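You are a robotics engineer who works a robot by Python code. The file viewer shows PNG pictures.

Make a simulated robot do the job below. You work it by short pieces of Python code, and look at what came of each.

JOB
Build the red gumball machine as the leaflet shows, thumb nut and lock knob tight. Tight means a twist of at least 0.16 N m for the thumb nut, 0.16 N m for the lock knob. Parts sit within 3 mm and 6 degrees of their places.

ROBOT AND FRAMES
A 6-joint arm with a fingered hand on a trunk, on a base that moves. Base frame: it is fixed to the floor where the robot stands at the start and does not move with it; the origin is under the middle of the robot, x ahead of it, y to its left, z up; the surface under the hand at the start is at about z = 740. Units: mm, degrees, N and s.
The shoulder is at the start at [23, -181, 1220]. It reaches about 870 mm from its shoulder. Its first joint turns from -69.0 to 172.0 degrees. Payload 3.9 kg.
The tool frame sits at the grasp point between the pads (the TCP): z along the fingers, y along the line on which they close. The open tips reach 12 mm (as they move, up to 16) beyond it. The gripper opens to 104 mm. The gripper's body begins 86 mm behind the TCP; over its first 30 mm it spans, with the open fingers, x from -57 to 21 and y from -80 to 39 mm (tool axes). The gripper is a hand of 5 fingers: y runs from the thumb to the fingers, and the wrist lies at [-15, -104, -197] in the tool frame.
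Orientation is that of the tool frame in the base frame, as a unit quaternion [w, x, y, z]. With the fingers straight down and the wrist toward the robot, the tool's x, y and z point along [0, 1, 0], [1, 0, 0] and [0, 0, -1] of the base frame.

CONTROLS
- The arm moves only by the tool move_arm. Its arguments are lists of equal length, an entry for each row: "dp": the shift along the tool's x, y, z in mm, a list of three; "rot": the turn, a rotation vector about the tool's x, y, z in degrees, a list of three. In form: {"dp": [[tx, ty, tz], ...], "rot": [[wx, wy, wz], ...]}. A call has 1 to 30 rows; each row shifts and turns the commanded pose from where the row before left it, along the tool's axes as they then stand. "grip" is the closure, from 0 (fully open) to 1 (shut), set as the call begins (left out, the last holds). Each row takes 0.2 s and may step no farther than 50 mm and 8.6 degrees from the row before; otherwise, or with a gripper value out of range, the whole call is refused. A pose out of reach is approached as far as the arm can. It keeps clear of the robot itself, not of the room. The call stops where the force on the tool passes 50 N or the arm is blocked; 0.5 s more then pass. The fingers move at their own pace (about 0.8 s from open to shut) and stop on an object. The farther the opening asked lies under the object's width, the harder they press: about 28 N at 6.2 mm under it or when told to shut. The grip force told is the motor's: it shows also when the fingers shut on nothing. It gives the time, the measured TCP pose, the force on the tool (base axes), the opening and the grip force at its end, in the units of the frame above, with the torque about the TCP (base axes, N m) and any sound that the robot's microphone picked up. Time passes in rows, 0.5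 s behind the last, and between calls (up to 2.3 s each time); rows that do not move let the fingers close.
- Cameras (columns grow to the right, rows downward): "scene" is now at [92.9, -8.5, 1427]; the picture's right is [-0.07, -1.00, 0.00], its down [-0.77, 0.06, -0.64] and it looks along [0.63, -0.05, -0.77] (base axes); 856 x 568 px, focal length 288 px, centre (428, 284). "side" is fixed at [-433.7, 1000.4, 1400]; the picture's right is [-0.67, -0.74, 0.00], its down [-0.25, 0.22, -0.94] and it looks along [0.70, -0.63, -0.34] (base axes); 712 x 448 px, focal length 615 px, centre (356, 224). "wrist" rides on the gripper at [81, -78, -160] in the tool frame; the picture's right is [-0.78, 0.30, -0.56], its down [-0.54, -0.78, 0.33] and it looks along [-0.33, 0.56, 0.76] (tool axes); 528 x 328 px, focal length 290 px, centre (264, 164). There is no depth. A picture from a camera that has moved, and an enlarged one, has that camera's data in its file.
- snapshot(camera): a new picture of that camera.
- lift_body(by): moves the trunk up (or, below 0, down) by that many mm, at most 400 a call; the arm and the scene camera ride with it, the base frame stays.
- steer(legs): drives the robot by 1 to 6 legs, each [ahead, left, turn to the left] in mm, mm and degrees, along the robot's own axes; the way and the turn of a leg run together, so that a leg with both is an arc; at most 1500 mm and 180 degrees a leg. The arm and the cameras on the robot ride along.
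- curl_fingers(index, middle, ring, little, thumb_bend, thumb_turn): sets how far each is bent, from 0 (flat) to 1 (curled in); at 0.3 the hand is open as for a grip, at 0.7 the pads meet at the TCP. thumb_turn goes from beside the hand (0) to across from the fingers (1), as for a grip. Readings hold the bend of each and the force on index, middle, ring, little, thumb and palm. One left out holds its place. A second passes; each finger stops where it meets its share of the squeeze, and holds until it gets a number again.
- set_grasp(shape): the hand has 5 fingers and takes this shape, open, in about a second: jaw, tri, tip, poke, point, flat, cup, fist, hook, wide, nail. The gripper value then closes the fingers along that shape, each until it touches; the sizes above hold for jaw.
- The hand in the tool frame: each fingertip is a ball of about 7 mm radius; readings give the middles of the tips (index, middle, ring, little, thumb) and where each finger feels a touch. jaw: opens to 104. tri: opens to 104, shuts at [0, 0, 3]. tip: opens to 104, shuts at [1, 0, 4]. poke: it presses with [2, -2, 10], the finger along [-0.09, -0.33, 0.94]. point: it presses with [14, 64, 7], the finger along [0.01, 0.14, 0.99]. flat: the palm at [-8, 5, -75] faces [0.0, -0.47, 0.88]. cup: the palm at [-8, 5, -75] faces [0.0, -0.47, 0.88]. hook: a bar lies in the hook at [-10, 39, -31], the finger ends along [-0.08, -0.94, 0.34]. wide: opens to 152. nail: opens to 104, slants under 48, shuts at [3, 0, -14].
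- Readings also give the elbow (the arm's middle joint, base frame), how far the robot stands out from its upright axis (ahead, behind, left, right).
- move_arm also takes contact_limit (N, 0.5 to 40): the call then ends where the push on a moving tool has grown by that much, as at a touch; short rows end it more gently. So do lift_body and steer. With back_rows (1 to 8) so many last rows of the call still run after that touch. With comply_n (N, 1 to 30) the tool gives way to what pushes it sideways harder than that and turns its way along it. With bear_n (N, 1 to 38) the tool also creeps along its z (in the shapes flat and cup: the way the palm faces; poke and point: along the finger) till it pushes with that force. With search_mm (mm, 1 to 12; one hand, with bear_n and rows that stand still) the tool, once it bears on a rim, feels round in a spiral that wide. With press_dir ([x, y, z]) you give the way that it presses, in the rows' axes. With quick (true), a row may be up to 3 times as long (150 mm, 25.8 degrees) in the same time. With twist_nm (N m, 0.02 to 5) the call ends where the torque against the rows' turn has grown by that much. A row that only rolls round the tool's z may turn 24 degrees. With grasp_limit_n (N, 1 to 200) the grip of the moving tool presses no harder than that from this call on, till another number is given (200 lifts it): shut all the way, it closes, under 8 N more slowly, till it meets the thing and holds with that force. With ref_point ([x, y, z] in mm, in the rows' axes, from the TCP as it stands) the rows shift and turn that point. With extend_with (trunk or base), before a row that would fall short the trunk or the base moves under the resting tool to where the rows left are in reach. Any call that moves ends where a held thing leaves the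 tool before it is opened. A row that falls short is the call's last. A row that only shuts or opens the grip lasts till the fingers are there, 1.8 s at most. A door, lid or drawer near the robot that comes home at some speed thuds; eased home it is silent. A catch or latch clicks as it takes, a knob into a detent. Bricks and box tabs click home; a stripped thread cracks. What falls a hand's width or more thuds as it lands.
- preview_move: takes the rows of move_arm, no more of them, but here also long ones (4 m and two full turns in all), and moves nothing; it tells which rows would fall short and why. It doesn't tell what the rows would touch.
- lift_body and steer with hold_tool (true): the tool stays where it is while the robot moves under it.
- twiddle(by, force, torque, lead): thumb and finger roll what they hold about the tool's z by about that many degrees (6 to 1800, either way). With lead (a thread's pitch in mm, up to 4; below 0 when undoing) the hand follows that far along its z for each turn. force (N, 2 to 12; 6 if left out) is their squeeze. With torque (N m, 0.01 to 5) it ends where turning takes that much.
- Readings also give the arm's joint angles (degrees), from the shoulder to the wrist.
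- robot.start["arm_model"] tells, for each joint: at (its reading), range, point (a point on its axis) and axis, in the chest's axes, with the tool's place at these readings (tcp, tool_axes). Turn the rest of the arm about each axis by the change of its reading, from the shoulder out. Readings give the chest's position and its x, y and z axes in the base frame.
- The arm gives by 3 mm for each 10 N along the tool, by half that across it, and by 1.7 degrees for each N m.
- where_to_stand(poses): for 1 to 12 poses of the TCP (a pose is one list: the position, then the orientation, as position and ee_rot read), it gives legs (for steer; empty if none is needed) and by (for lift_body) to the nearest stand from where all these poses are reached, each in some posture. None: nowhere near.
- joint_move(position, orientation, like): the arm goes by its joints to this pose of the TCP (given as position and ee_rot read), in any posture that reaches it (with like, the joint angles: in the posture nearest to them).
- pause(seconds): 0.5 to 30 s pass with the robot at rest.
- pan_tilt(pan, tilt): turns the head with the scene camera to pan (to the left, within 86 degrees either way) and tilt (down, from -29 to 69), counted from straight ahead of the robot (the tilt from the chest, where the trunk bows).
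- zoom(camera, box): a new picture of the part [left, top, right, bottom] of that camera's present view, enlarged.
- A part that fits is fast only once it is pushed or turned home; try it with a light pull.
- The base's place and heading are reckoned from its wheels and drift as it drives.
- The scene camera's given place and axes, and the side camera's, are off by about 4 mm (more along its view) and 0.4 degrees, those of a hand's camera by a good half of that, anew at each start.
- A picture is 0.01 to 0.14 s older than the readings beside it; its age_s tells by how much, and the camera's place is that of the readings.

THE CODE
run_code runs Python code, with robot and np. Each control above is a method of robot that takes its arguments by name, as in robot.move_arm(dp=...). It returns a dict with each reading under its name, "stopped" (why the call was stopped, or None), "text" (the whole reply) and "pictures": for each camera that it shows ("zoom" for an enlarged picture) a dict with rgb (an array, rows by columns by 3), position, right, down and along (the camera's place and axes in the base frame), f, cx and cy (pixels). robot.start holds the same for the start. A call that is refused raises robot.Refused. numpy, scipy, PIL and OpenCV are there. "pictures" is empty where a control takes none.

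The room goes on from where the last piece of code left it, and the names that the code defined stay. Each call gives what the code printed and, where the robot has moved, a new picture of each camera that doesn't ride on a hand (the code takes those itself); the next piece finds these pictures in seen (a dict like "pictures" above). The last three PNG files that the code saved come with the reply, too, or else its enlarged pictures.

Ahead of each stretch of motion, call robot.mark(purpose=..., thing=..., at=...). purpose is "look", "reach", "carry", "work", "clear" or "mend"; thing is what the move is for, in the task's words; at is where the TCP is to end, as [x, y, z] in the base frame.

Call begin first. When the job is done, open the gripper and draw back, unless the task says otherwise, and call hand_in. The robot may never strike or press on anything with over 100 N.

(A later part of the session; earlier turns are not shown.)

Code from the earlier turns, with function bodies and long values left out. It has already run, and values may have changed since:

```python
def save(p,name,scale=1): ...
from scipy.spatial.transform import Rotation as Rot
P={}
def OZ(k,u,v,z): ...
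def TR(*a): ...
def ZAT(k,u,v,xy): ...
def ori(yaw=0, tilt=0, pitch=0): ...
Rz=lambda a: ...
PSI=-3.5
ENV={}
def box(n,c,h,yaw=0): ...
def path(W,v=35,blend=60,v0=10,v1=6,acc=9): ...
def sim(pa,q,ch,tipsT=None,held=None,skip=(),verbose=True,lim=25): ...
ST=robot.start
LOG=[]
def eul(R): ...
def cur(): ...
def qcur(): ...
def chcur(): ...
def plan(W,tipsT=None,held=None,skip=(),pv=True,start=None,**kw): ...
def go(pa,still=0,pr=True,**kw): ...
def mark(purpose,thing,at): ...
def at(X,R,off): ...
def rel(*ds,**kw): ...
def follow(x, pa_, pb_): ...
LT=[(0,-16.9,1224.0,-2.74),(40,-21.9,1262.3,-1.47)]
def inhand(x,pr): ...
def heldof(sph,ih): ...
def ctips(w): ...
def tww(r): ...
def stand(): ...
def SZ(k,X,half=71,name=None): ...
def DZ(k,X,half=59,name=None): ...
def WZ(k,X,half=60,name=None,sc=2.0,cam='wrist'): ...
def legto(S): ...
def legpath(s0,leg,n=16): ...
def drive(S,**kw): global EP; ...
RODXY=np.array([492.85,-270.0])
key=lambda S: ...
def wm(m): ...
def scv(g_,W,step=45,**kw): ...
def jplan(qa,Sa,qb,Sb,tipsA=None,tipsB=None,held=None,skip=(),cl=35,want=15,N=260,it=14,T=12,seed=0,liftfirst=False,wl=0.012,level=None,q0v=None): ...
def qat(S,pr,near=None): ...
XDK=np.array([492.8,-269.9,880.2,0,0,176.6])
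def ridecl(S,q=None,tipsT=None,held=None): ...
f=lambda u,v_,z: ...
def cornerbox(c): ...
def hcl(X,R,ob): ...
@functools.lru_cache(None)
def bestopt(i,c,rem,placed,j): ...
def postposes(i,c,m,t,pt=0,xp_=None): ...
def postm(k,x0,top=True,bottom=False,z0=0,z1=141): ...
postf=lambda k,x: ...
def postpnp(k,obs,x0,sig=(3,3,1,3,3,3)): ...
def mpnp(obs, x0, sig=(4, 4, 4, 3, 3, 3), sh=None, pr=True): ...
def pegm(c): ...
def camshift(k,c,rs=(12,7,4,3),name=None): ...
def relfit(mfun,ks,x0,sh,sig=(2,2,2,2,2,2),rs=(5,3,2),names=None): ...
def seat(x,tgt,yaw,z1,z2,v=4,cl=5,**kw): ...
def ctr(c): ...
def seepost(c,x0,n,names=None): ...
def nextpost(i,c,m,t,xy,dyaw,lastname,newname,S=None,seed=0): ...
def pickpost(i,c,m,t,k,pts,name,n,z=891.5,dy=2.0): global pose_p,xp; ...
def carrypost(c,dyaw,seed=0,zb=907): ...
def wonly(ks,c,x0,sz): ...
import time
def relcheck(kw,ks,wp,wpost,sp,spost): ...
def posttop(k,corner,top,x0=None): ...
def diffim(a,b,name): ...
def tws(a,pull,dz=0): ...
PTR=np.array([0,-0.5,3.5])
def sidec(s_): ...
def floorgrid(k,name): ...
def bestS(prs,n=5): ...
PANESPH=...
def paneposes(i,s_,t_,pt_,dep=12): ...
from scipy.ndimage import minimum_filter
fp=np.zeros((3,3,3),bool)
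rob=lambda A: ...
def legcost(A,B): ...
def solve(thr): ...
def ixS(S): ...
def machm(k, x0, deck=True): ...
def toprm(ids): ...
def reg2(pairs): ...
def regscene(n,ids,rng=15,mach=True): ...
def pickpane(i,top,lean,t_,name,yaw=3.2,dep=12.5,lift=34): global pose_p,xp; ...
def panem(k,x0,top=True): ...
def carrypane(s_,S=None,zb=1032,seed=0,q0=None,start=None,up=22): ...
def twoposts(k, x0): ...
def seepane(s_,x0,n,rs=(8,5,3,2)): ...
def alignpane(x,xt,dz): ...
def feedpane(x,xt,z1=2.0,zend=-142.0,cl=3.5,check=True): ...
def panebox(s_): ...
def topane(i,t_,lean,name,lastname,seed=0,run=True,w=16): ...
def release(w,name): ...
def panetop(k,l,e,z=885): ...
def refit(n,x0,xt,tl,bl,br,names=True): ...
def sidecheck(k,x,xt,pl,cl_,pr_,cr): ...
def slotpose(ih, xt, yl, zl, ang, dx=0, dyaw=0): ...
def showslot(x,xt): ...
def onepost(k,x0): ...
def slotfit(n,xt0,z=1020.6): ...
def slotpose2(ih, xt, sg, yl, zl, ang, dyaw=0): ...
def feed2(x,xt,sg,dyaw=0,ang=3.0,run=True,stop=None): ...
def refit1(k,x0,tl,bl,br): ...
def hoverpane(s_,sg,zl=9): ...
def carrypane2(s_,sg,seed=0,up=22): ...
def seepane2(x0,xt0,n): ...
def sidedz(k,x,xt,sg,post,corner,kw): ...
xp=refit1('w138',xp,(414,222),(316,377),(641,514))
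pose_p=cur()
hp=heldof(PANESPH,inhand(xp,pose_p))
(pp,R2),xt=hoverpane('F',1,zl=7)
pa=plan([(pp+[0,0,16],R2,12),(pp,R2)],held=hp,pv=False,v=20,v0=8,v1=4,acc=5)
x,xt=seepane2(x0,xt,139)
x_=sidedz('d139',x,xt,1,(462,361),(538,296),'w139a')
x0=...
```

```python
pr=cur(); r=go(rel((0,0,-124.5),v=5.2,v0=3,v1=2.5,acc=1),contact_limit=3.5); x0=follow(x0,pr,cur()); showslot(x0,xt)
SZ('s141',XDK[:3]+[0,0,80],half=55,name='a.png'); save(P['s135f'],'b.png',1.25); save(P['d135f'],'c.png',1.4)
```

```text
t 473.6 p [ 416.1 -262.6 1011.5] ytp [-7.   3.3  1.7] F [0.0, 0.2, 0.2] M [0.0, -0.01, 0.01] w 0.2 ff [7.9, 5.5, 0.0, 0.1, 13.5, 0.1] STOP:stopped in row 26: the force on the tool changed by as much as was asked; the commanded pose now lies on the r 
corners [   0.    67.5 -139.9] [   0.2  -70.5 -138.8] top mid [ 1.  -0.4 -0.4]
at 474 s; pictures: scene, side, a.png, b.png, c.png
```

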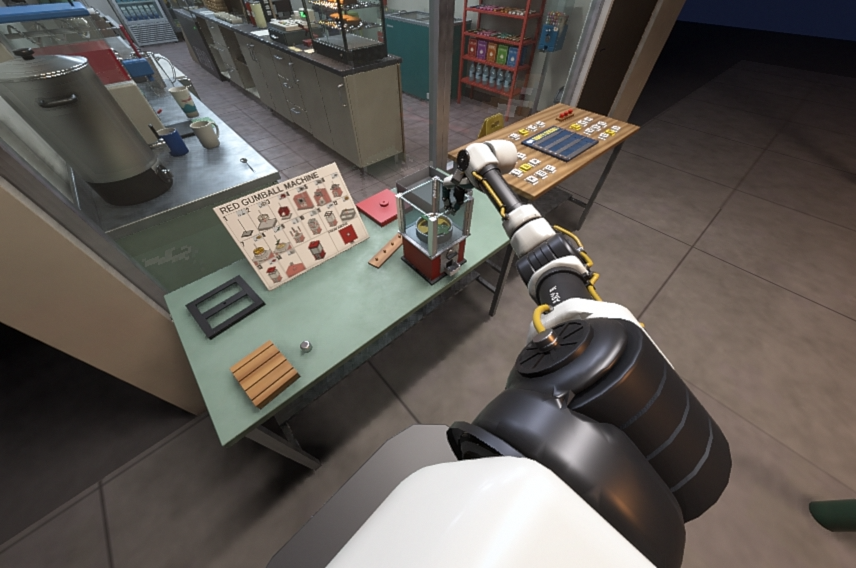

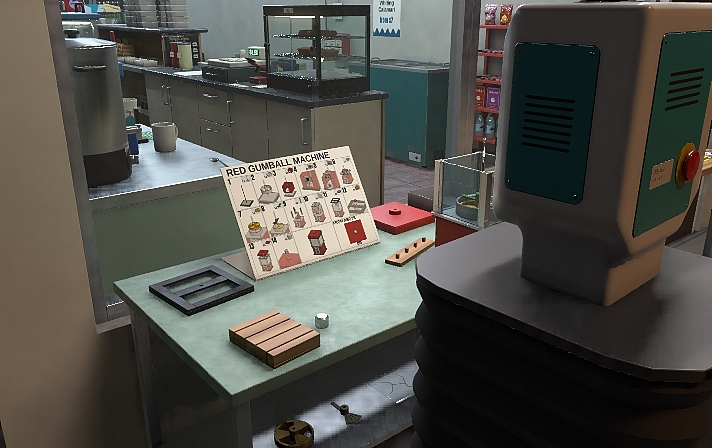

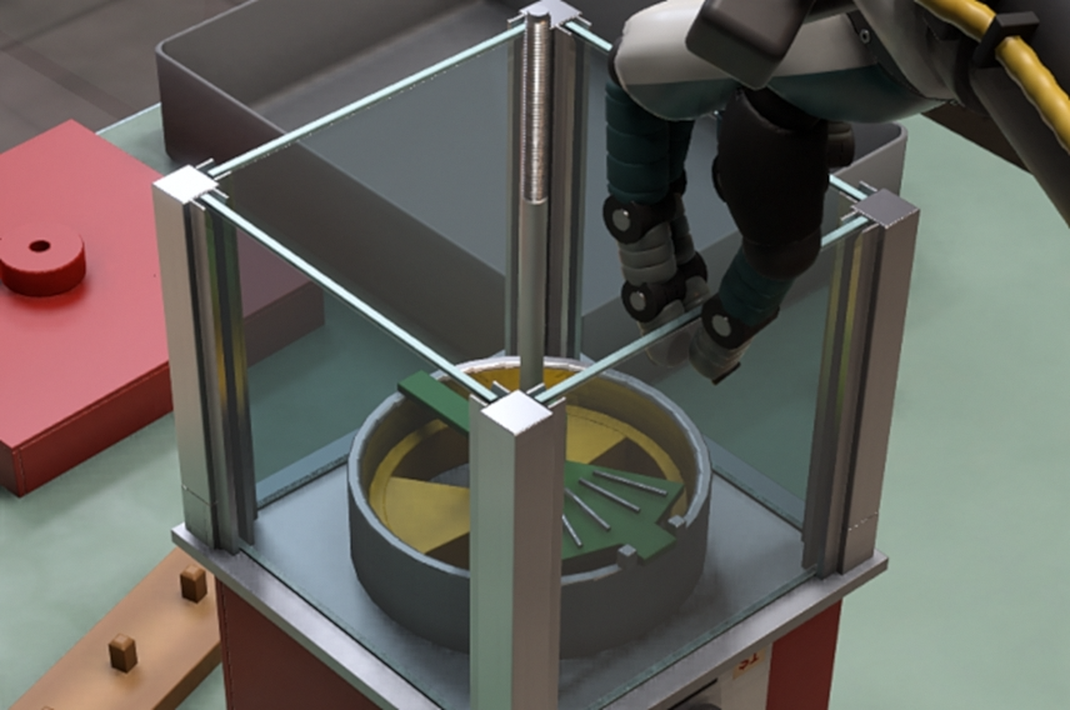

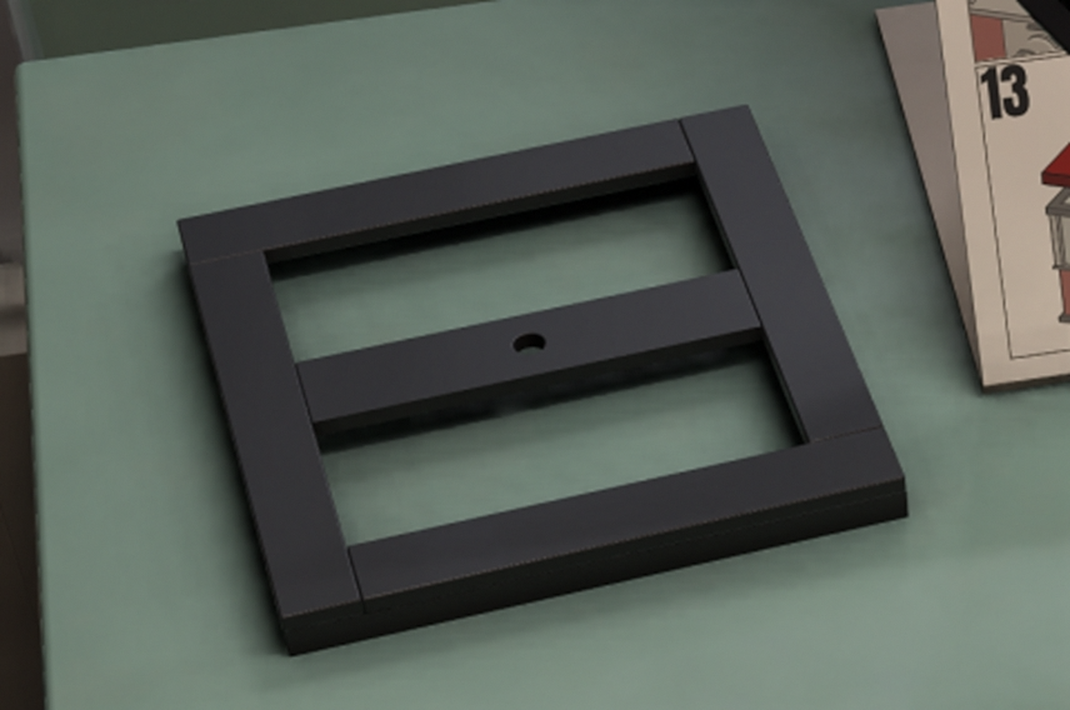

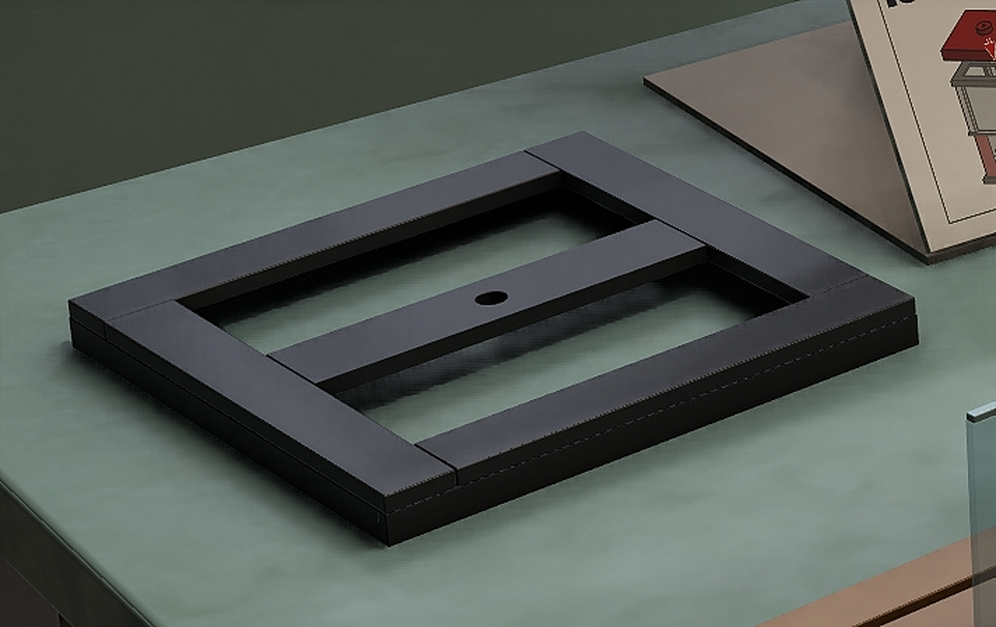

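```python
DZ('d142',[860,-95,850],half=30,name='a.png'); DZ('d142b',[800,130,790],half=32,name='b.png'); SZ('s142',[860,-95,860],half=32,name='c.png')
FS=[(177,220),(747,104),(904,476),(281,618)]; FD=[(69,299),(583,131),(914,297),(384,497)]
C_=[]
for a,b in zip(FS,FD): X,e=TR(('s135f',*a),('d135f',*b)); print(X,e)
A_=np.array([OZ('s135f',*a,755.5) for a in FS]); print(A_,A_.mean(0),np.linalg.norm(A_-np.roll(A_,1,0),axis=1))
print('hole',OZ('s135f',529,342,755.5),np.linalg.norm(OZ('s135f',513,344,755.5)-OZ('s135f',546,340,755.5)))
print('bar',[OZ('s135f',*a,755.5).round(1) for a in [(296,363),(736,268),(762,325),(312,421)]])
print('inner',[OZ('s135f',*a,755.5).round(1) for a in [(266,250),(695,161),(808,442),(348,546)]])
print('heights',ZAT('d135f',388,546,OZ('d135f',384,497,755.5)[:2]),ZAT('d135f',385,513,OZ('d135f',384,497,755.5)[:2]),ZAT('d135f',706,262,OZ('d135f',706,245,755.5)[:2]))
```

```text
[918.1  466.67 756.16] [0.5 0.5]
[929.63 284.99 755.15] [0.4 0.4]
[748.67 274.7  755.11] [0.4 0.4]
[737.75 456.4  755.11] [0.5 0.5]
[[918.31 466.47 755.5 ]
 [928.66 284.91 755.5 ]
 [747.72 274.58 755.5 ]
 [736.72 456.11 755.5 ]] [832.85 370.52 755.5 ] [181.88 181.86 181.23 181.86]
hole [833.81 370.31 755.5 ] 9.879994632876597
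bar [array([842.6, 439. , 755.5]), array([851. , 303.8, 755.5]), array([823.2, 301.3, 755.5]), array([815.8, 437.5, 755.5])]
inner [array([896.8, 441.5, 755.5]), array([904.8, 306.3, 755.5]), array([769.1, 298.5, 755.5]), array([760.6, 434.2, 755.5])]
heights (np.float64(740.2055151144606), np.float64(0.3036819926971041)) (np.float64(750.530905469516), np.float64(0.18075280515843545)) (np.float64(749.7370784964257), np.float64(0.4073137367661877))
at 474 s; pictures: a.png, b.png, c.png
```

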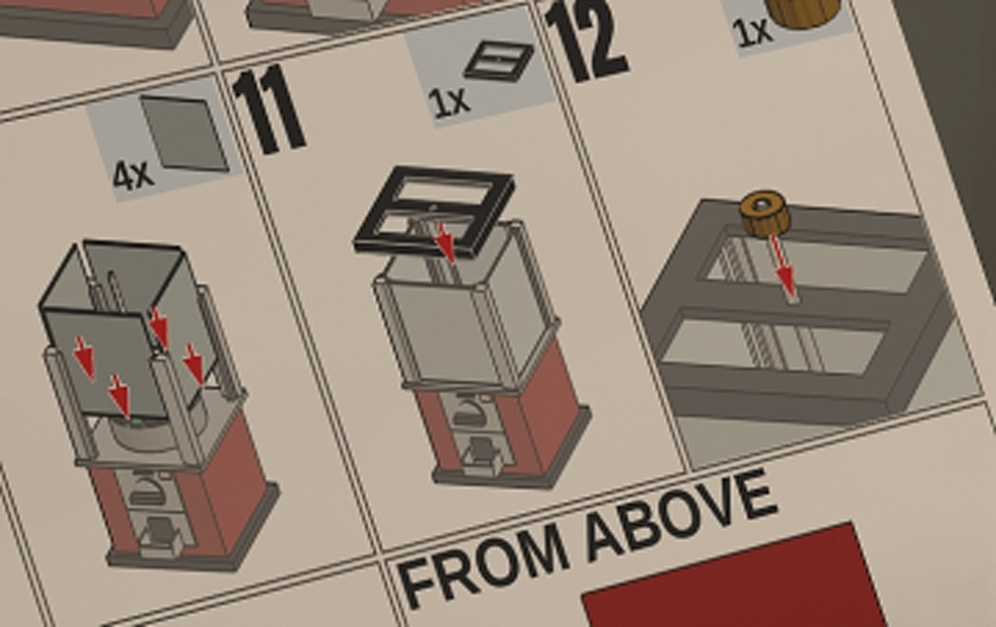

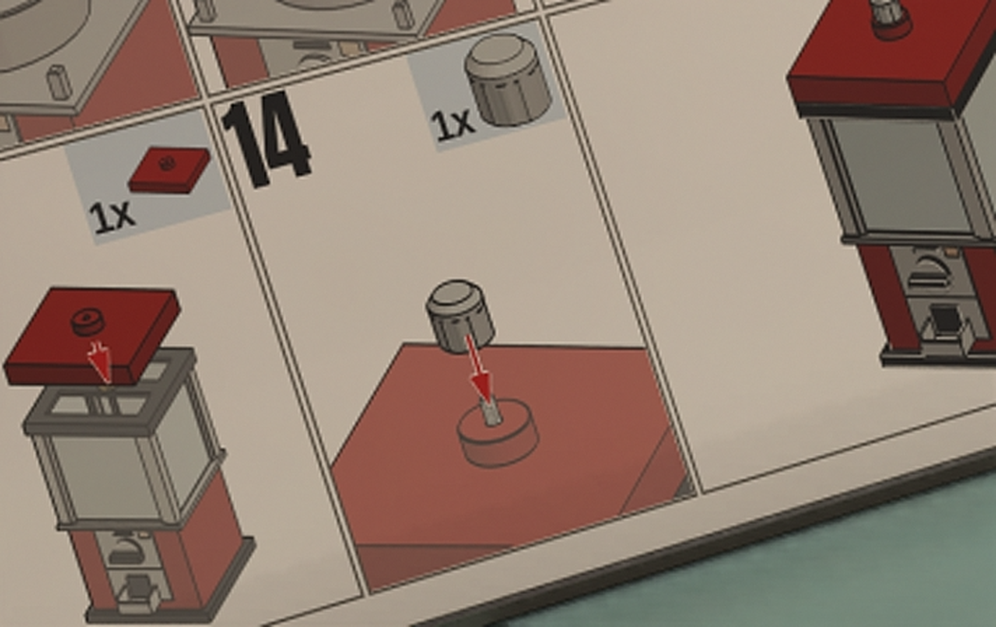

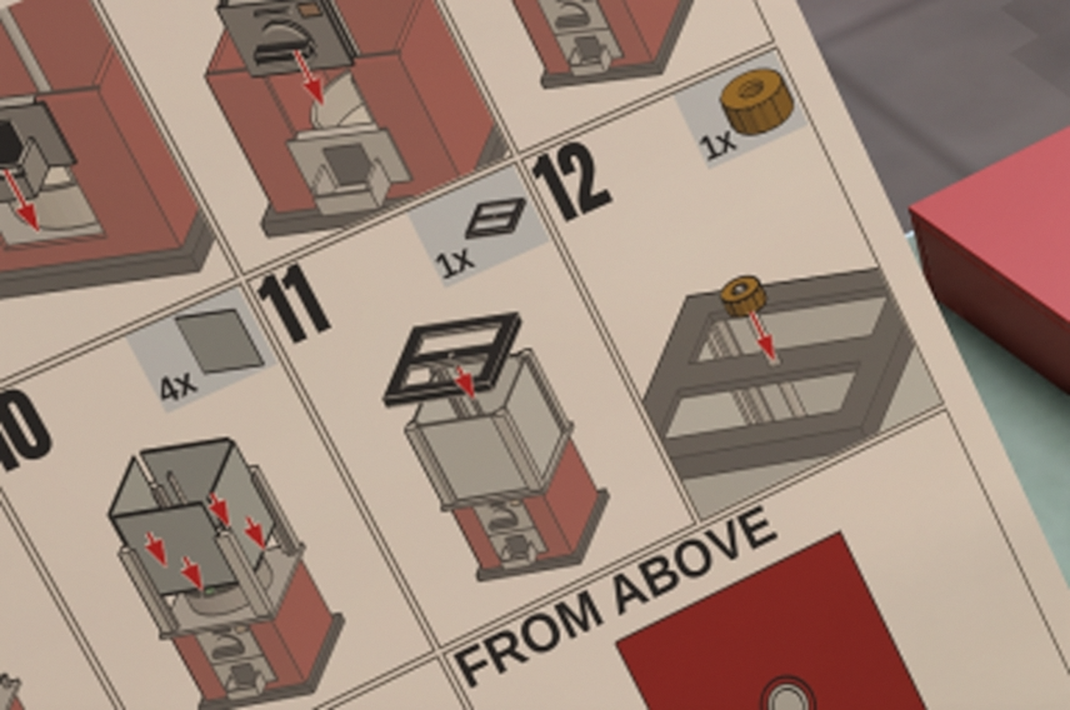

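```python
ENV['cpaneF']=panebox('F'); print(LT if len(str(LT))<900 else len(LT))
seenS=[]
for l in LOG:
    if 'robot x, y, heading' in l:
        s_=[round(a) for a in l['robot x, y, heading']]+[round(132-l['trunk travel left (down, up)'][1])]
        if not seenS or np.abs(np.subtract(s_,seenS[-1])).max()>12: seenS.append(s_)
print(seenS)
XFR=np.array([833.2,370.5,755.3,0,0,3.3])
def grid2(xs,ys,ts,ls,mg=15):
    g=np.array([[x,y,t,l] for x in xs for y in ys for t in ts for l in ls],float); a=np.radians(g[:,2]+2.9)
    return g[g[:,0]+284*(abs(np.cos(a))+abs(np.sin(a)))<=388+0.051*g[:,1]-mg+0]
g=grid2(range(-60,121,15),range(150,561,25),range(20,101,4),[-80,-40,0,40,96]); KG=key(g); IX={k:i for i,k in enumerate(KG)}; print(len(g))
for pt_ in (1,3):
    R=ori(3.3,0,pt_); X=np.r_[XFR[:2],752.3]; a=scv(g,[(at(X+[0,0,60],R,PTR),R),(at(X,R,PTR),R)],step=70)
    for l in (-80,-40,0,40,96):
        js=np.argsort(-a*(g[:,3]==l))[:3]; print(pt_,l,[(g[j,:3].astype(int).tolist(),round(a[j])) for j in js],(a[g[:,3]==l]>10).sum())
```

```text
[(40, -21.9, 1262.3, 1.47), (np.float64(0.0), np.float64(-16.701639031055887), np.float64(1224.6999999999998), np.float64(2.7340461432486345)), (np.float64(96.0), np.float64(-21.91106768638747), np.float64(1321.3999999999999), np.float64(0.28648009124091367))]
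[[2, 4, 0, 0], [2, 4, 0, 40], [2, 4, 0, 99], [-43, 332, 30, 98], [-45, 334, -5, 98], [51, 361, 61, 98], [50, 360, -9, 98], [89, 521, 10, 98], [89, 521, 10, 0], [53, -51, 4, 1], [53, -51, 4, 98], [88, 307, -4, 98], [89, 250, 12, 96], [-127, 290, 22, 96], [-111, 268, 21, 96], [-121, 452, 22, 96], [-83, 357, 0, 96]]
11475
1 -80 [([0, 300, 60], 45), ([0, 350, 56], 45), ([0, 250, 64], 44)] 319
1 -40 [([30, 175, 72], 43), ([15, 225, 68], 41), ([0, 375, 56], 41)] 247
1 0 [([45, 175, 76], 40), ([30, 225, 72], 40), ([15, 325, 64], 40)] 212
1 40 [([60, 175, 80], 38), ([45, 225, 76], 38), ([30, 275, 72], 37)] 193
1 96 [([90, 150, 88], 35), ([75, 200, 84], 35), ([90, 175, 88], 35)] 138
3 -80 [([0, 250, 64], 45), ([0, 275, 60], 45), ([0, 300, 60], 45)] 353
3 -40 [([30, 175, 72], 45), ([15, 225, 68], 43), ([0, 375, 56], 43)] 278
3 0 [([15, 275, 68], 41), ([45, 175, 76], 40), ([30, 225, 72], 40)] 241
3 40 [([60, 175, 80], 38), ([30, 275, 72], 38), ([45, 225, 76], 38)] 212
3 96 [([90, 150, 88], 36), ([90, 175, 88], 36), ([75, 200, 84], 35)] 156
at 474 s; pictures: none, as the robot has not moved
```

```python
for l in LOG:
    if 'robot x, y, heading' in l and abs(l['robot x, y, heading'][2]-61)<2: print(l['time_s'],l['robot x, y, heading'],l['stopped'],l['stands out']); break
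XS2=np.arange(-90,56,12); YS2=np.arange(200,441,20); HS2=np.arange(-12,81,3); sh2=(len(XS2),len(YS2),len(HS2))
g=np.array([[x_,y_,h_,96] for x_ in XS2 for y_ in YS2 for h_ in HS2],float); KG=key(g); IX={k:i for i,k in enumerate(KG)}; print(len(g))
rob2=lambda A:minimum_filter(A.reshape(sh2),footprint=fp,mode='nearest').ravel()
R=ori(3.3,0,1); X=np.r_[XFR[:2],752.3]; a=scv(g,[(at(X+[0,0,70],R,PTR),R),(at(X,R,PTR),R)],step=70); ar=rob2(a)
X2=np.r_[RODXY,1023.5]
b=np.min([scv(g,[(at(X2+[0,0,105],R2,PTR),R2),(at(X2,R2,PTR),R2)],step=70) for R2 in [ori(PSI+d0,d1,1+d2) for d0,d1,d2 in ((0,0,0),(7,4,3),(7,-4,-3),(-7,4,-3),(-7,-4,3))]],0); br=rob2(b)
ia=np.where(ar>=18)[0]; ib=np.where(br>=16)[0]; print(len(ia),len(ib),ar.max(),br.max())
C=legcost(stand()[None],g[ia])[0][:,None]+legcost(g[ia],g[ib])
for k in np.argsort(C.ravel())[:8]:
    i,j=np.unravel_index(k,C.shape); print(g[ia[i],:3],round(a[ia[i]]),g[ib[j],:3],round(b[ib[j]]),round(C[i,j]))
```

```text
110.8 [50.8, 360.6, 60.9] None [381.0, 312.0, 284.0, 668.0]
5239
56 369 27.645605932759118 27.887158240960233
[ 54. 400.  60.] 28 [ 54. 400.  -6.] 26 1019
[ 54. 400.  60.] 28 [ 42. 380.  -6.] 26 1043
[ 54. 400.  60.] 28 [ 18. 380.  -3.] 27 1045
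[ 54. 420.  60.] 28 [ 54. 400.  -6.] 26 1047
[ 54. 400.  63.] 28 [ 54. 400.  -6.] 26 1049
[ 54. 400.  60.] 28 [ 30. 380.  -6.] 26 1051
[ 54. 360.  63.] 28 [ 42. 360.  -6.] 26 1053
[ 54. 400.  60.] 28 [ 54. 380.  -9.] 24 1054
at 474 s; pictures: none, as the robot has not moved
```

```python
t0=time.time()
XS3=np.arange(-110,56,15); YS3=np.arange(-440,421,30); HS3=np.arange(-30,91,4); sh3=(len(XS3),len(YS3),len(HS3))
g=np.array([[x_,y_,h_,96] for x_ in XS3 for y_ in YS3 for h_ in HS3],float); KG=key(g); IX={k:i for i,k in enumerate(KG)}; print(len(g)); G3=g
okb=(g[:,0]<=np.where((g[:,2]>12)|(g[:,2]<-18),34,75)+0.051*g[:,1])
rob3=lambda A:minimum_filter(A.reshape(sh3),footprint=fp,mode='nearest').ravel()*okb
def vs(X,h,yaws,t_=0,pt_=0): return np.array([scv(g,[(at(np.add(X,[0,0,h]),R,PTR),R),(at(X,R,PTR),R)],step=110) for R in [ori(a,t_,pt_) for a in yaws]])
SC3={}
SC3['frameP']=vs(np.r_[RODXY,1023],105,[PSI])
YN=[-90,-60,-30,0,30,60,90]
SC3['nutT']=vs([579,-573.6,750],60,YN); SC3['screw']=vs(np.r_[RODXY,1033],85,[PSI-20,PSI,PSI+20])
SC3['lidT']=vs([880,-348.5,776.5],60,YN); SC3['lidP']=vs(np.r_[RODXY,1062],80,YN); SC3['knobT']=vs([504,259,757],60,YN); SC3['knobP']=vs(np.r_[RODXY,1080],40,YN)
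print(time.time()-t0)
RB={k:np.array([rob3(a) for a in A]) for k,A in SC3.items()}
for k,A in RB.items(): print(k,A.max(1).round(),(A>15).sum(1))
m_=np.min([RB['frameP'][0],RB['nutT'].max(0),RB['screw'][1]],0); print([(g[j,:3].tolist(),round(m_[j])) for j in np.argsort(-m_)[:6]])
m_=np.min([RB['nutT'].max(0),RB['screw'][1]],0); print([(g[j,:3].tolist(),round(m_[j])) for j in np.argsort(-m_)[:6]])
m_=np.minimum(RB['lidT'],RB['lidP']).max(0); print('lid',[(g[j,:3].tolist(),round(m_[j])) for j in np.argsort(-m_)[:6]])
m_=np.minimum(RB['knobT'].max(0),RB['knobP'].max(0)); print('knob',[(g[j,:3].tolist(),round(m_[j])) for j in np.argsort(-m_)[:6]])
```

```text
10788
61.24538326263428
frameP [30.] [453]
nutT [17. 33. 47. 40. 45. 49. 39.] [ 19 665 761 681 494 279  78]
screw [33. 31. 26.] [512 490 358]
lidT [0. 0. 0. 0. 0. 0. 0.] [0 0 0 0 0 0 0]
lidP [19. 27. 31. 28. 19. 12. 11.] [ 41 318 449 422  89   0   0]
knobT [13. 22. 38. 42. 45. 49. 49.] [   0   60  569  756  932 1138 1260]
knobP [21. 29. 32. 31. 21. 14. 14.] [ 74 376 519 507 185   0   0]
[([-110.0, -440.0, 34.0], 4), ([-110.0, -440.0, 38.0], 3), ([-110.0, -440.0, 42.0], 3), ([-110.0, -410.0, 30.0], 2), ([-110.0, -440.0, 46.0], 1), ([-110.0, -410.0, 42.0], 0)]
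[([-110.0, -440.0, 38.0], 7), ([-110.0, -440.0, 42.0], 5), ([-110.0, -440.0, 34.0], 4), ([-110.0, -410.0, 34.0], 3), ([-110.0, -410.0, 42.0], 3), ([-110.0, -410.0, 30.0], 2)]
lid [([-110.0, -440.0, -30.0], 0), ([-110.0, -440.0, -26.0], 0), ([-110.0, -440.0, -22.0], 0), ([-110.0, -440.0, -18.0], 0), ([-110.0, -440.0, -14.0], 0), ([-110.0, -440.0, -10.0], 0)]
knob [([-95.0, 370.0, 14.0], 24), ([-80.0, 400.0, 10.0], 21), ([-95.0, 370.0, 10.0], 20), ([-110.0, 340.0, 14.0], 20), ([-80.0, 400.0, 14.0], 20), ([-95.0, 400.0, 14.0], 19)]
at 474 s; pictures: none, as the robot has not moved
```

```python
ALL={96:(SC3,RB)}
for lf in (20,-60):
    t0=time.time(); g=G3.copy(); g[:,3]=lf; KG=key(g); IX={k:i for i,k in enumerate(KG)}
    S_={}
    S_['frameP']=vs(np.r_[RODXY,1023],105,[PSI]); S_['nutT']=vs([579,-573.6,750],60,YN); S_['screw']=vs(np.r_[RODXY,1033],85,[PSI-20,PSI,PSI+20])
    S_['lidT']=vs([880,-348.5,776.5],60,YN); S_['lidP']=vs(np.r_[RODXY,1062],80,YN); S_['knobT']=vs([504,259,757],60,YN); S_['knobP']=vs(np.r_[RODXY,1080],40,YN)
    R_={k:np.array([rob3(a) for a in A]) for k,A in S_.items()}; ALL[lf]=(S_,R_); print('lift',lf,round(time.time()-t0))
    for k,A in R_.items(): print(k,A.max(1).round(),(A>15).sum(1))
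    for nm,m_ in (('f+n+s',np.min([R_['frameP'][0],R_['nutT'].max(0),R_['screw'][1]],0)),('n+s',np.min([R_['nutT'].max(0),R_['screw'][1]],0)),('lidT',R_['lidT'].max(0)),('knob',np.minimum(R_['knobT'].max(0),R_['knobP'].max(0)))):
        print(nm,[(g[j,:3].astype(int).tolist(),round(m_[j])) for j in np.argsort(-m_)[:5]])
```

```text
lift 20 68
frameP [23.] [169]
nutT [10. 27. 48. 49. 49. 42. 32.] [  0 607 878 824 700 477 158]
screw [25. 24. 18.] [279 205  41]
lidT [0. 0. 0. 0. 0. 0. 0.] [0 0 0 0 0 0 0]
lidP [14. 22. 23. 20. 13.  4.  3.] [  0 139 205  92   0   0   0]
knobT [11. 13. 26. 36. 44. 48. 43.] [   0    0  120  577  647  863 1073]
knobP [15. 23. 25. 22. 14.  6.  5.] [  1 189 289 182   0   0   0]
f+n+s [([-110, -440, 34], 3), ([-110, -410, 30], 2), ([-95, -440, 34], 2), ([-110, -290, 18], 1), ([-110, -320, 22], 1)]
n+s [([-110, -440, 34], 4), ([-110, -410, 30], 2), ([-95, -440, 34], 2), ([-110, -320, 22], 2), ([-110, -350, 26], 2)]
lidT [([-110, -440, -30], 0), ([-110, -440, -26], 0), ([-110, -440, -22], 0), ([-110, -440, -18], 0), ([-110, -440, -14], 0)]
knob [([-110, 340, 10], 23), ([-80, 400, 14], 20), ([-95, 370, 14], 20), ([-110, 340, 6], 19), ([-110, 310, 10], 18)]
lift -60 69
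frameP [17.] [4]
nutT [ 6. 23. 42. 45. 41. 34. 23.] [  0 443 929 900 827 587  90]
screw [19. 18. 12.] [65  9  0]
lidT [0. 0. 0. 0. 0. 0. 0.] [0 0 0 0 0 0 0]
lidP [11. 17. 18. 14.  8.  0.  0.] [ 0 20 29  0  0  0  0]
knobT [ 5.  8. 16. 27. 36. 42. 38.] [  0   0   1 286 571 764 754]
knobP [11. 18. 19. 17. 10.  0.  0.] [ 0 51 80  3  0  0  0]
f+n+s [([-110, -440, -30], 0), ([-110, -440, -26], 0), ([-110, -440, -22], 0), ([-110, -440, -18], 0), ([-110, -440, -14], 0)]
n+s [([-110, -440, -30], 0), ([-110, -440, -26], 0), ([-110, -440, -22], 0), ([-110, -440, -18], 0), ([-110, -440, -14], 0)]
lidT [([-110, -440, -30], 0), ([-110, -440, -26], 0), ([-110, -440, -22], 0), ([-110, -440, -18], 0), ([-110, -440, -14], 0)]
knob [([-95, 340, 6], 16), ([-65, 400, 10], 16), ([-110, 340, 14], 16), ([-80, 370, 10], 16), ([-110, 340, 10], 15)]
at 474 s; pictures: none, as the robot has not moved
```

```python
XS4=np.arange(-140,31,15); YS4=np.arange(-800,-319,30); HS4=np.arange(2,103,4); sh4=(len(XS4),len(YS4),len(HS4))
G4=np.array([[x_,y_,h_,96] for x_ in XS4 for y_ in YS4 for h_ in HS4],float); okb4=(G4[:,0]<=np.where(G4[:,2]>12,36,75)+0.051*G4[:,1])
rob4=lambda A:minimum_filter(A.reshape(sh4),footprint=fp,mode='nearest').ravel()*okb4
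YN=[-60,-30,0,20,40,60,90]; AL4={}
for lf in (96,20,-60):
    t0=time.time(); g=G4.copy(); g[:,3]=lf; KG=key(g); IX={k:i for i,k in enumerate(KG)}
    S_={}
    S_['frameP']=vs(np.r_[RODXY,1023],105,[PSI]); S_['nutT']=vs([579,-573.6,750],60,YN); S_['screw']=vs(np.r_[RODXY,1033],85,[PSI-20,PSI,PSI+20,PSI+90])
    S_['lidT']=vs([880,-348.5,776.5],60,YN); S_['lidP']=vs(np.r_[RODXY,1062],80,YN)
    R_={k:np.array([rob4(a) for a in A]) for k,A in S_.items()}; AL4[lf]=(S_,R_); print('lift',lf,round(time.time()-t0))
    for k,A in R_.items(): print(k,A.max(1).round(),(A>15).sum(1))
    for nm,m_ in (('f+n+s',np.min([R_['frameP'][0],R_['nutT'].max(0),R_['screw'][1]],0)),('n+s',np.min([R_['nutT'].max(0),R_['screw'].max(0)],0)),('lidT',R_['lidT'].max(0)),('lid',np.minimum(R_['lidT'],R_['lidP']).max(0))):
        print(nm,[(g[j,:3].astype(int).tolist(),round(m_[j])) for j in np.argsort(-m_)[:5]])
```

```text
lift 96 22
frameP [16.] [6]
nutT [34. 48. 49. 44. 46. 49. 49.] [ 747 1174 1205 1210 1133  972  530]
screw [12. 17. 23. 31.] [  0  12 127 381]
lidT [0. 0. 0. 0. 0. 0. 0.] [0 0 0 0 0 0 0]
lidP [ 1.  9. 18. 24. 27. 28. 28.] [  0   0  13 102 204 304 269]
f+n+s [([-140, -650, 58], 16), ([-110, -680, 58], 16), ([-140, -620, 54], 16), ([-140, -710, 70], 15), ([-125, -680, 62], 15)]
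n+s [([-110, -800, 90], 30), ([-140, -770, 86], 29), ([-125, -800, 86], 29), ([-140, -800, 90], 29), ([-95, -800, 90], 28)]
lidT [([-140, -800, 2], 0), ([-140, -800, 6], 0), ([-140, -800, 10], 0), ([-140, -800, 14], 0), ([-140, -800, 18], 0)]
lid [([-140, -800, 2], 0), ([-140, -800, 6], 0), ([-140, -800, 10], 0), ([-140, -800, 14], 0), ([-140, -800, 18], 0)]
lift 20 23
frameP [13.] [0]
nutT [28. 43. 49. 50. 49. 49. 43.] [ 360  950 1031 1101 1180 1148  815]
screw [ 8. 14. 19. 22.] [ 0  0 33 81]
lidT [0. 0. 0. 0. 0. 0. 0.] [0 0 0 0 0 0 0]
lidP [ 0.  5. 13. 19. 22. 22. 19.] [ 0  0  0 26 61 84 22]
f+n+s [([-140, -650, 54], 13), ([-140, -620, 50], 13), ([-125, -680, 58], 13), ([-140, -680, 62], 12), ([-125, -800, 86], 12)]
n+s [([-140, -800, 86], 21), ([-125, -800, 82], 20), ([-35, -800, 62], 20), ([-95, -800, 74], 19), ([-110, -800, 78], 19)]
lidT [([-140, -800, 2], 0), ([-140, -800, 6], 0), ([-140, -800, 10], 0), ([-140, -800, 14], 0), ([-140, -800, 18], 0)]
lid [([-140, -800, 2], 0), ([-140, -800, 6], 0), ([-140, -800, 10], 0), ([-140, -800, 14], 0), ([-140, -800, 18], 0)]
lift -60 24
frameP [9.] [0]
nutT [24. 36. 43. 43. 43. 42. 35.] [ 148  592  886  968 1108 1194  739]
screw [ 3.  9. 15. 14.] [0 0 0 0]
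lidT [0. 0. 0. 4. 0. 0. 0.] [0 0 0 0 0 0 0]
lidP [ 0.  0.  9. 13. 16. 16. 11.] [0 0 0 0 5 5 0]
f+n+s [([-140, -620, 46], 9), ([-140, -650, 54], 8), ([-125, -680, 58], 8), ([-125, -620, 46], 8), ([-140, -620, 50], 7)]
n+s [([-140, -680, 54], 14), ([-35, -800, 62], 14), ([-140, -710, 62], 13), ([-5, -800, 58], 13), ([-125, -740, 66], 13)]
lidT [([10, -440, 70], 4), ([25, -350, 82], 0), ([25, -350, 86], 0), ([25, -350, 90], 0), ([25, -350, 94], 0)]
lid [([-140, -800, 2], 0), ([-140, -800, 6], 0), ([-140, -800, 10], 0), ([-140, -800, 14], 0), ([-140, -800, 18], 0)]
at 474 s; pictures: none, as the robot has not moved
```

```python
XS5=np.arange(-20,81,12.5); YS5=np.arange(-720,121,40); HS5=np.arange(30,111,5)
G5=np.array([[x_,y_,h_,96] for x_ in XS5 for y_ in YS5 for h_ in HS5],float); gap=388+0.051*G5[:,1]-G5[:,0]
for lf in (96,20,-60,-140):
    g=G5.copy(); g[:,3]=lf; KG=key(g); IX={k:i for i,k in enumerate(KG)}
    for t_,YY in ((0,[-30,0,20,40]),(14,[-40,-20,0,20]),(-14,[20,40,60])):
        A=vs([880,-348.5,776.5],60,YY,t_); m_=A.max(0); out=[]
        for gm in (300,330,350):
            j=np.argmax(m_*(gap>=gm)); out.append((gm,g[j,:3].astype(int).tolist(),YY[A[:,j].argmax()],round(m_[j]*(gap[j]>=gm))))
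        print(lf,t_,out)
Q_,t__=tww(ST)
for yw in (0,30):
    R=ori(yw,0,0); X=at([880,-348.5,776.5],R,PTR); Xr=Q_.T@(X-t__); qq=Rot.from_matrix(Q_.T@R).as_quat()
    print(robot.where_to_stand(poses=[[*map(float,Xr),float(qq[3]),*map(float,qq[:3])]])['text'])
```

```text
96 0 [(300, [67, -400, 75], 20, 24), (330, [-20, -720, 30], -30, 0), (350, [-20, -720, 30], -30, 0)]
96 14 [(300, [67, -400, 80], -20, 23), (330, [-20, -720, 30], -40, 0), (350, [-20, -720, 30], -40, 0)]
96 -14 [(300, [67, -400, 75], 40, 21), (330, [-20, -720, 30], 20, 0), (350, [-20, -720, 30], 20, 0)]
20 0 [(300, [55, -400, 65], 20, 34), (330, [30, -440, 75], 20, 24), (350, [17, -400, 75], 20, 10)]
20 14 [(300, [55, -480, 70], 0, 36), (330, [30, -440, 70], 0, 28), (350, [17, -400, 70], 0, 18)]
20 -14 [(300, [67, -400, 60], 60, 39), (330, [30, -480, 75], 40, 25), (350, [17, -400, 75], 40, 18)]
-60 0 [(300, [67, -400, 55], 40, 42), (330, [30, -440, 65], 20, 34), (350, [17, -400, 65], 20, 28)]
-60 14 [(300, [67, -400, 50], 20, 44), (330, [30, -480, 65], 0, 37), (350, [5, -480, 70], 0, 31)]
-60 -14 [(300, [55, -480, 60], 60, 43), (330, [30, -400, 60], 60, 35), (350, [17, -400, 65], 40, 28)]
-140 0 [(300, [55, -600, 70], 40, 42), (330, [30, -520, 65], 20, 40), (350, [5, -520, 70], 20, 34)]
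-140 14 [(300, [42, -520, 60], 20, 44), (330, [30, -440, 55], 20, 41), (350, [17, -400, 55], 20, 37)]
-140 -14 [(300, [42, -560, 65], 60, 43), (330, [30, -480, 60], 60, 43), (350, [5, -480, 65], 60, 35)]
legs: [[300.0, -300.0, 0.0]]
by: -400.0
legs: [[300.0, -375.0, 0.0]]
by: -400.0
at 474 s; pictures: scene, side
```

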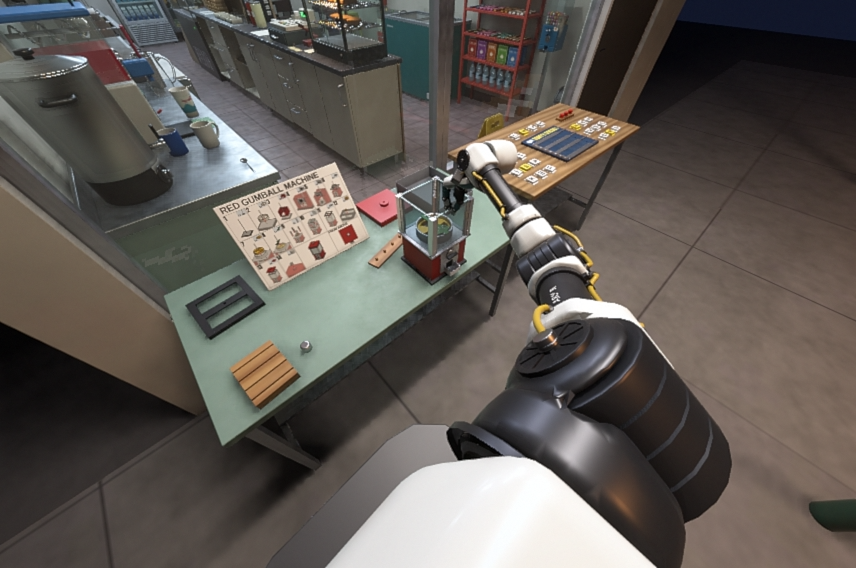

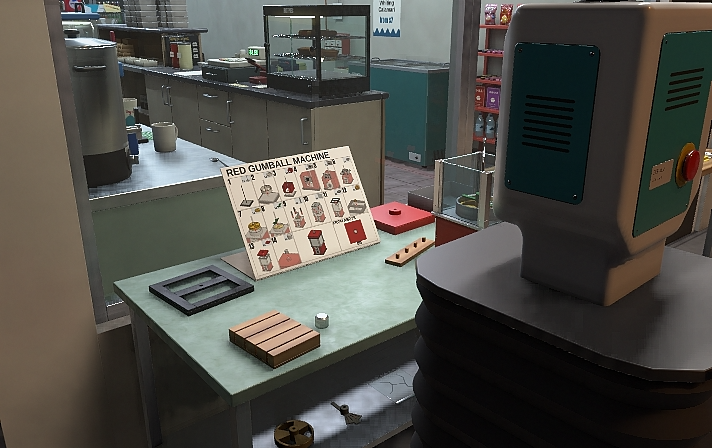

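```python
g=G3; SC3,RB=ALL[96]
def chain(start,sets,end=None,n=3):
    prev=np.array([start],float); cost=np.zeros(1); hist=[[]]
    for nm,sc_,thr in sets:
        a=np.where(sc_>=thr)[0]; C=cost[:,None]+legcost(prev,g[a]); ia=C.argmin(0); cost=C.min(0)+3*np.maximum(26-sc_[a],0)
        hist=[hist[i]+[(nm,g[j,:3].astype(int).tolist(),round(sc_[j]))] for i,j in zip(ia,a)]; prev=g[a]
    if end is not None: cost=cost+legcost(prev,np.array([end],float))[:,0]
    for j in np.argsort(cost)[:n]: print(round(cost[j]),hist[j])
chain([50,380,61,96],[('frame',RB['frameP'][0],16),('nut',RB['nutT'].max(0),16),('screw',RB['screw'][1],16)],[15,-430,65,96])
chain([50,380,61,96],[('frame',RB['frameP'][0],20),('nut',RB['nutT'].max(0),20),('screw',RB['screw'][1],22)],[15,-430,65,96])
A=RB['screw'][1].reshape(sh3); print('screw best by y',[(int(YS3[j]),round(A[:,j].max()),int(XS3[np.unravel_index(A[:,j].argmax(),A[:,j].shape)[0]]),int(HS3[np.unravel_index(A[:,j].argmax(),A[:,j].shape)[1]])) for j in range(len(YS3))])
```

```text
2274 [('frame', [-110, 70, 14], 16), ('nut', [25, -50, 14], 18), ('screw', [-110, 70, 14], 18)]
2310 [('frame', [-80, 100, 10], 16), ('nut', [40, -50, 10], 21), ('screw', [-80, 100, 10], 18)]
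2323 [('frame', [-80, 100, 10], 16), ('nut', [40, -50, 10], 21), ('screw', [-95, 100, 10], 18)]
2432 [('frame', [-110, 160, 10], 23), ('nut', [40, -50, 10], 21), ('screw', [-110, 160, 10], 24)]
2480 [('frame', [-80, 220, 6], 24), ('nut', [55, -50, 6], 24), ('screw', [-80, 190, 6], 23)]
2489 [('frame', [-80, 220, 6], 24), ('nut', [55, -50, 6], 24), ('screw', [-95, 190, 6], 24)]
screw best by y [(-440, 7, -110, 38), (-410, 3, -110, 34), (-380, 0, -110, -30), (-350, 0, -110, -30), (-320, 0, -110, -30), (-290, 0, -110, -30), (-260, 0, -110, -30), (-230, 2, -110, 26), (-200, 2, -110, 22), (-170, 3, -110, 18), (-140, 5, -110, 14), (-110, 7, -110, 10), (-80, 10, -110, 2), (-50, 13, -110, -2), (-20, 13, -110, -2), (10, 15, -110, -6), (40, 16, -110, -6), (70, 19, -110, -10), (100, 20, -110, -10), (130, 22, -110, -14), (160, 25, -110, -14), (190, 28, -110, -14), (220, 28, -110, -10), (250, 28, -110, 6), (280, 30, -95, 6), (310, 31, -95, 6), (340, 31, -50, 2), (370, 30, -5, -2), (400, 30, 10, -2)]
at 474 s; pictures: none, as the robot has not moved
```

```python
s0=stand(); Sg=np.array([48,388,61,96.]); p0,R0=cur(); A=p0+[0,0,32]
box('frame',[*XFR[:2],747.6],[91,91,7.7],3.3); Rg=ori(3.3,0,1); pg=at(np.r_[XFR[:2],752.3],Rg,PTR)
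qa=sim(path([cur(),(A,R0)]),qcur(),chcur(),verbose=False)['q']; qb=qat(Sg,(pg+[0,0,50],Rg)); print(qa,qb,qat(Sg,(pg,Rg)),legto(Sg))
for sd in (0,1):
    W1,qv,W2=jplan(qa,s0,qb,Sg,tipsA=ctips(30),tipsB=ctips(48),cl=32,seed=sd)
    print(np.array([w[0] for w in W1]).round().T, np.array([w[0] for w in W2]).round().T)
    print(np.array([eul(w[1]) for w in W1]).round().T, np.array([eul(w[1]) for w in W2]).round().T)
L=legpath(s0,legto(Sg),10); print(L[:,:3].round().T)
```

```text
[ 32.38  54.6   68.02  56.94 -70.63 -10.68] [  5.  45.  55.  19. -41.  50.] [ 16.  39.  36.  15. -31.  43.] [np.float64(142.98347923474716), np.float64(-38.72547645584729), np.float64(60.74150325375595)]
jplan pen 0.0 margin 26 clear 56 ride 53 len 615 qv [ 29.  60.  84.  53. -89.  18.] via [ 379. -231. 1099.] [-22.   4. -11.]
[[ 427.  422.  417.  411.  406.  402.  397.  393.  389.  385.  382.  379.]
 [-263. -260. -257. -255. -252. -249. -247. -244. -241. -238. -235. -231.]
 [1045. 1058. 1069. 1078. 1086. 1092. 1097. 1101. 1102. 1103. 1102. 1099.]] [[ 784.  797.  809.  820.  829.  838.  844.  848.  849.  847.  842.  832.]
 [ 511.  505.  498.  489.  479.  468.  455.  441.  425.  408.  390.  371.]
 [1099. 1077. 1054. 1031. 1007.  982.  956.  928.  899.  869.  836.  802.]]
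[[ -7. -10. -13. -15. -17. -19. -21. -22. -23. -23. -23. -22.]
 [  3.   4.   5.   5.   6.   6.   5.   5.   5.   5.   5.   4.]
 [  2.  -0.  -2.  -3.  -4.  -5.  -6.  -7.  -8.  -9. -10. -11.]] [[ 38.  36.  33.  30.  27.  24.  21.  18.  14.  11.   7.   3.]
 [  4.   2.   1.  -0.  -1.  -2.  -2.  -2.  -2.  -1.  -0.   0.]
 [-11.  -9.  -7.  -6.  -4.  -3.  -1.  -0.   0.   1.   1.   1.]]
jplan pen 0.0 margin 27 clear 58 ride 48 len 640 qv [ 37.  61.  77.  50. -88.  12.] via [ 384. -279. 1144.] [-24.   2.  -5.]
[[ 427.  419.  412.  405.  399.  394.  390.  386.  384.  383.  383.  384.]
 [-263. -267. -271. -273. -275. -277. -278. -279. -279. -280. -280. -279.]
 [1045. 1062. 1077. 1090. 1102. 1112. 1120. 1128. 1134. 1138. 1141. 1144.]] [[ 828.  834.  839.  843.  846.  849.  850.  850.  848.  845.  840.  832.]
 [ 492.  486.  479.  469.  458.  447.  434.  420.  407.  394.  382.  371.]
 [1144. 1108. 1074. 1040. 1007.  975.  944.  914.  885.  856.  829.  802.]]
[[ -7.  -8.  -9. -11. -12. -14. -15. -17. -19. -20. -22. -24.]
 [  3.   3.   3.   3.   3.   3.   3.   3.   3.   3.   3.   2.]
 [  2.   1.  -0.  -1.  -2.  -3.  -3.  -4.  -4.  -5.  -5.  -5.]] [[37. 33. 30. 26. 22. 19. 16. 13. 10.  7.  5.  3.]
 [ 2.  2.  1.  1.  0. -0. -1. -1. -1. -1. -0.  0.]
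 [-5. -6. -7. -7. -7. -6. -5. -4. -3. -2. -1.  1.]]
[[-88. -72. -56. -39. -23.  -7.   8.  23.  36.  48.]
 [350. 347. 346. 346. 349. 353. 359. 367. 377. 388.]
 [  0.   7.  14.  21.  27.  34.  41.  48.  54.  61.]]
at 474 s; pictures: none, as the robot has not moved
```

```python
W1,qv,W2=jplan(qa,s0,qb,Sg,tipsA=ctips(30),tipsB=ctips(48),cl=32,seed=0)
release(16,'last pane')
pa=plan([(cur()[0]+[0,0,32],cur()[1],10)]+W1[2:],tipsT=ctips(16),pv=False,v=30,v0=7,v1=10,acc=7)
r=go(pa)
mark('reach','black frame',pg)
if not r['stopped'] and ridecl(Sg)>35:
    drive(Sg); SZ('s143',XFR[:3],half=50,name='a.png'); WZ('w143',XFR[:3],half=150,name='b.png')
```

```text
jplan pen 0.0 margin 26 clear 56 ride 53 len 615 qv [ 29.  60.  84.  53. -89.  18.] via [ 379. -231. 1099.] [-22.   4. -11.]
t 475.0 p [ 416.6 -262.4 1011.1] ytp [-6.9  3.4  1.7] F [0.2, -0.4, -0.3] M [0.04, -0.01, 0.01] w 17.2 ff [0.0, 0.0, 0.0, 0.0, 0.1, 0.0]  {'mean force': [-0.13, 0.1, 0.32]}
rows 8 err 0.0 dq 7 |q6| 67 self 185 marg [ 97.  76.  63. 107.  23. 157.] end [ 34.  56.  80.  49. -92.  15.] {'arm': {}, 'hand': {'cpaneF': 4.6}}
t 477.1 p [ 377.9 -231.4 1099.7] ytp [-22.2   4.5 -10.7] F [0.0, 0.2, 0.3] M [0.01, 0.02, 0.01] w 17.2 ff [0.0, 0.1, 0.1, 0.0, 0.0, 0.0]  
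ride {'rod': 57.8, 'cpostFL': 65.9, 'cpaneL': 66.8, 'cpaneF': 66.1}
t 480.0 p [ 782.3  501.3 1099. ] ytp [ 37.6   4.4 -10.8] F [-0.3, 0.2, 0.6] M [-0.05, 0.02, 0.02] w 17.2 ff [0.1, 0.1, 0.1, 0.0, 0.1, 0.1]  
stand [ 49.4 387.4  60.1  96. ]
at 480 s; pictures: scene, side, a.png, b.png
```

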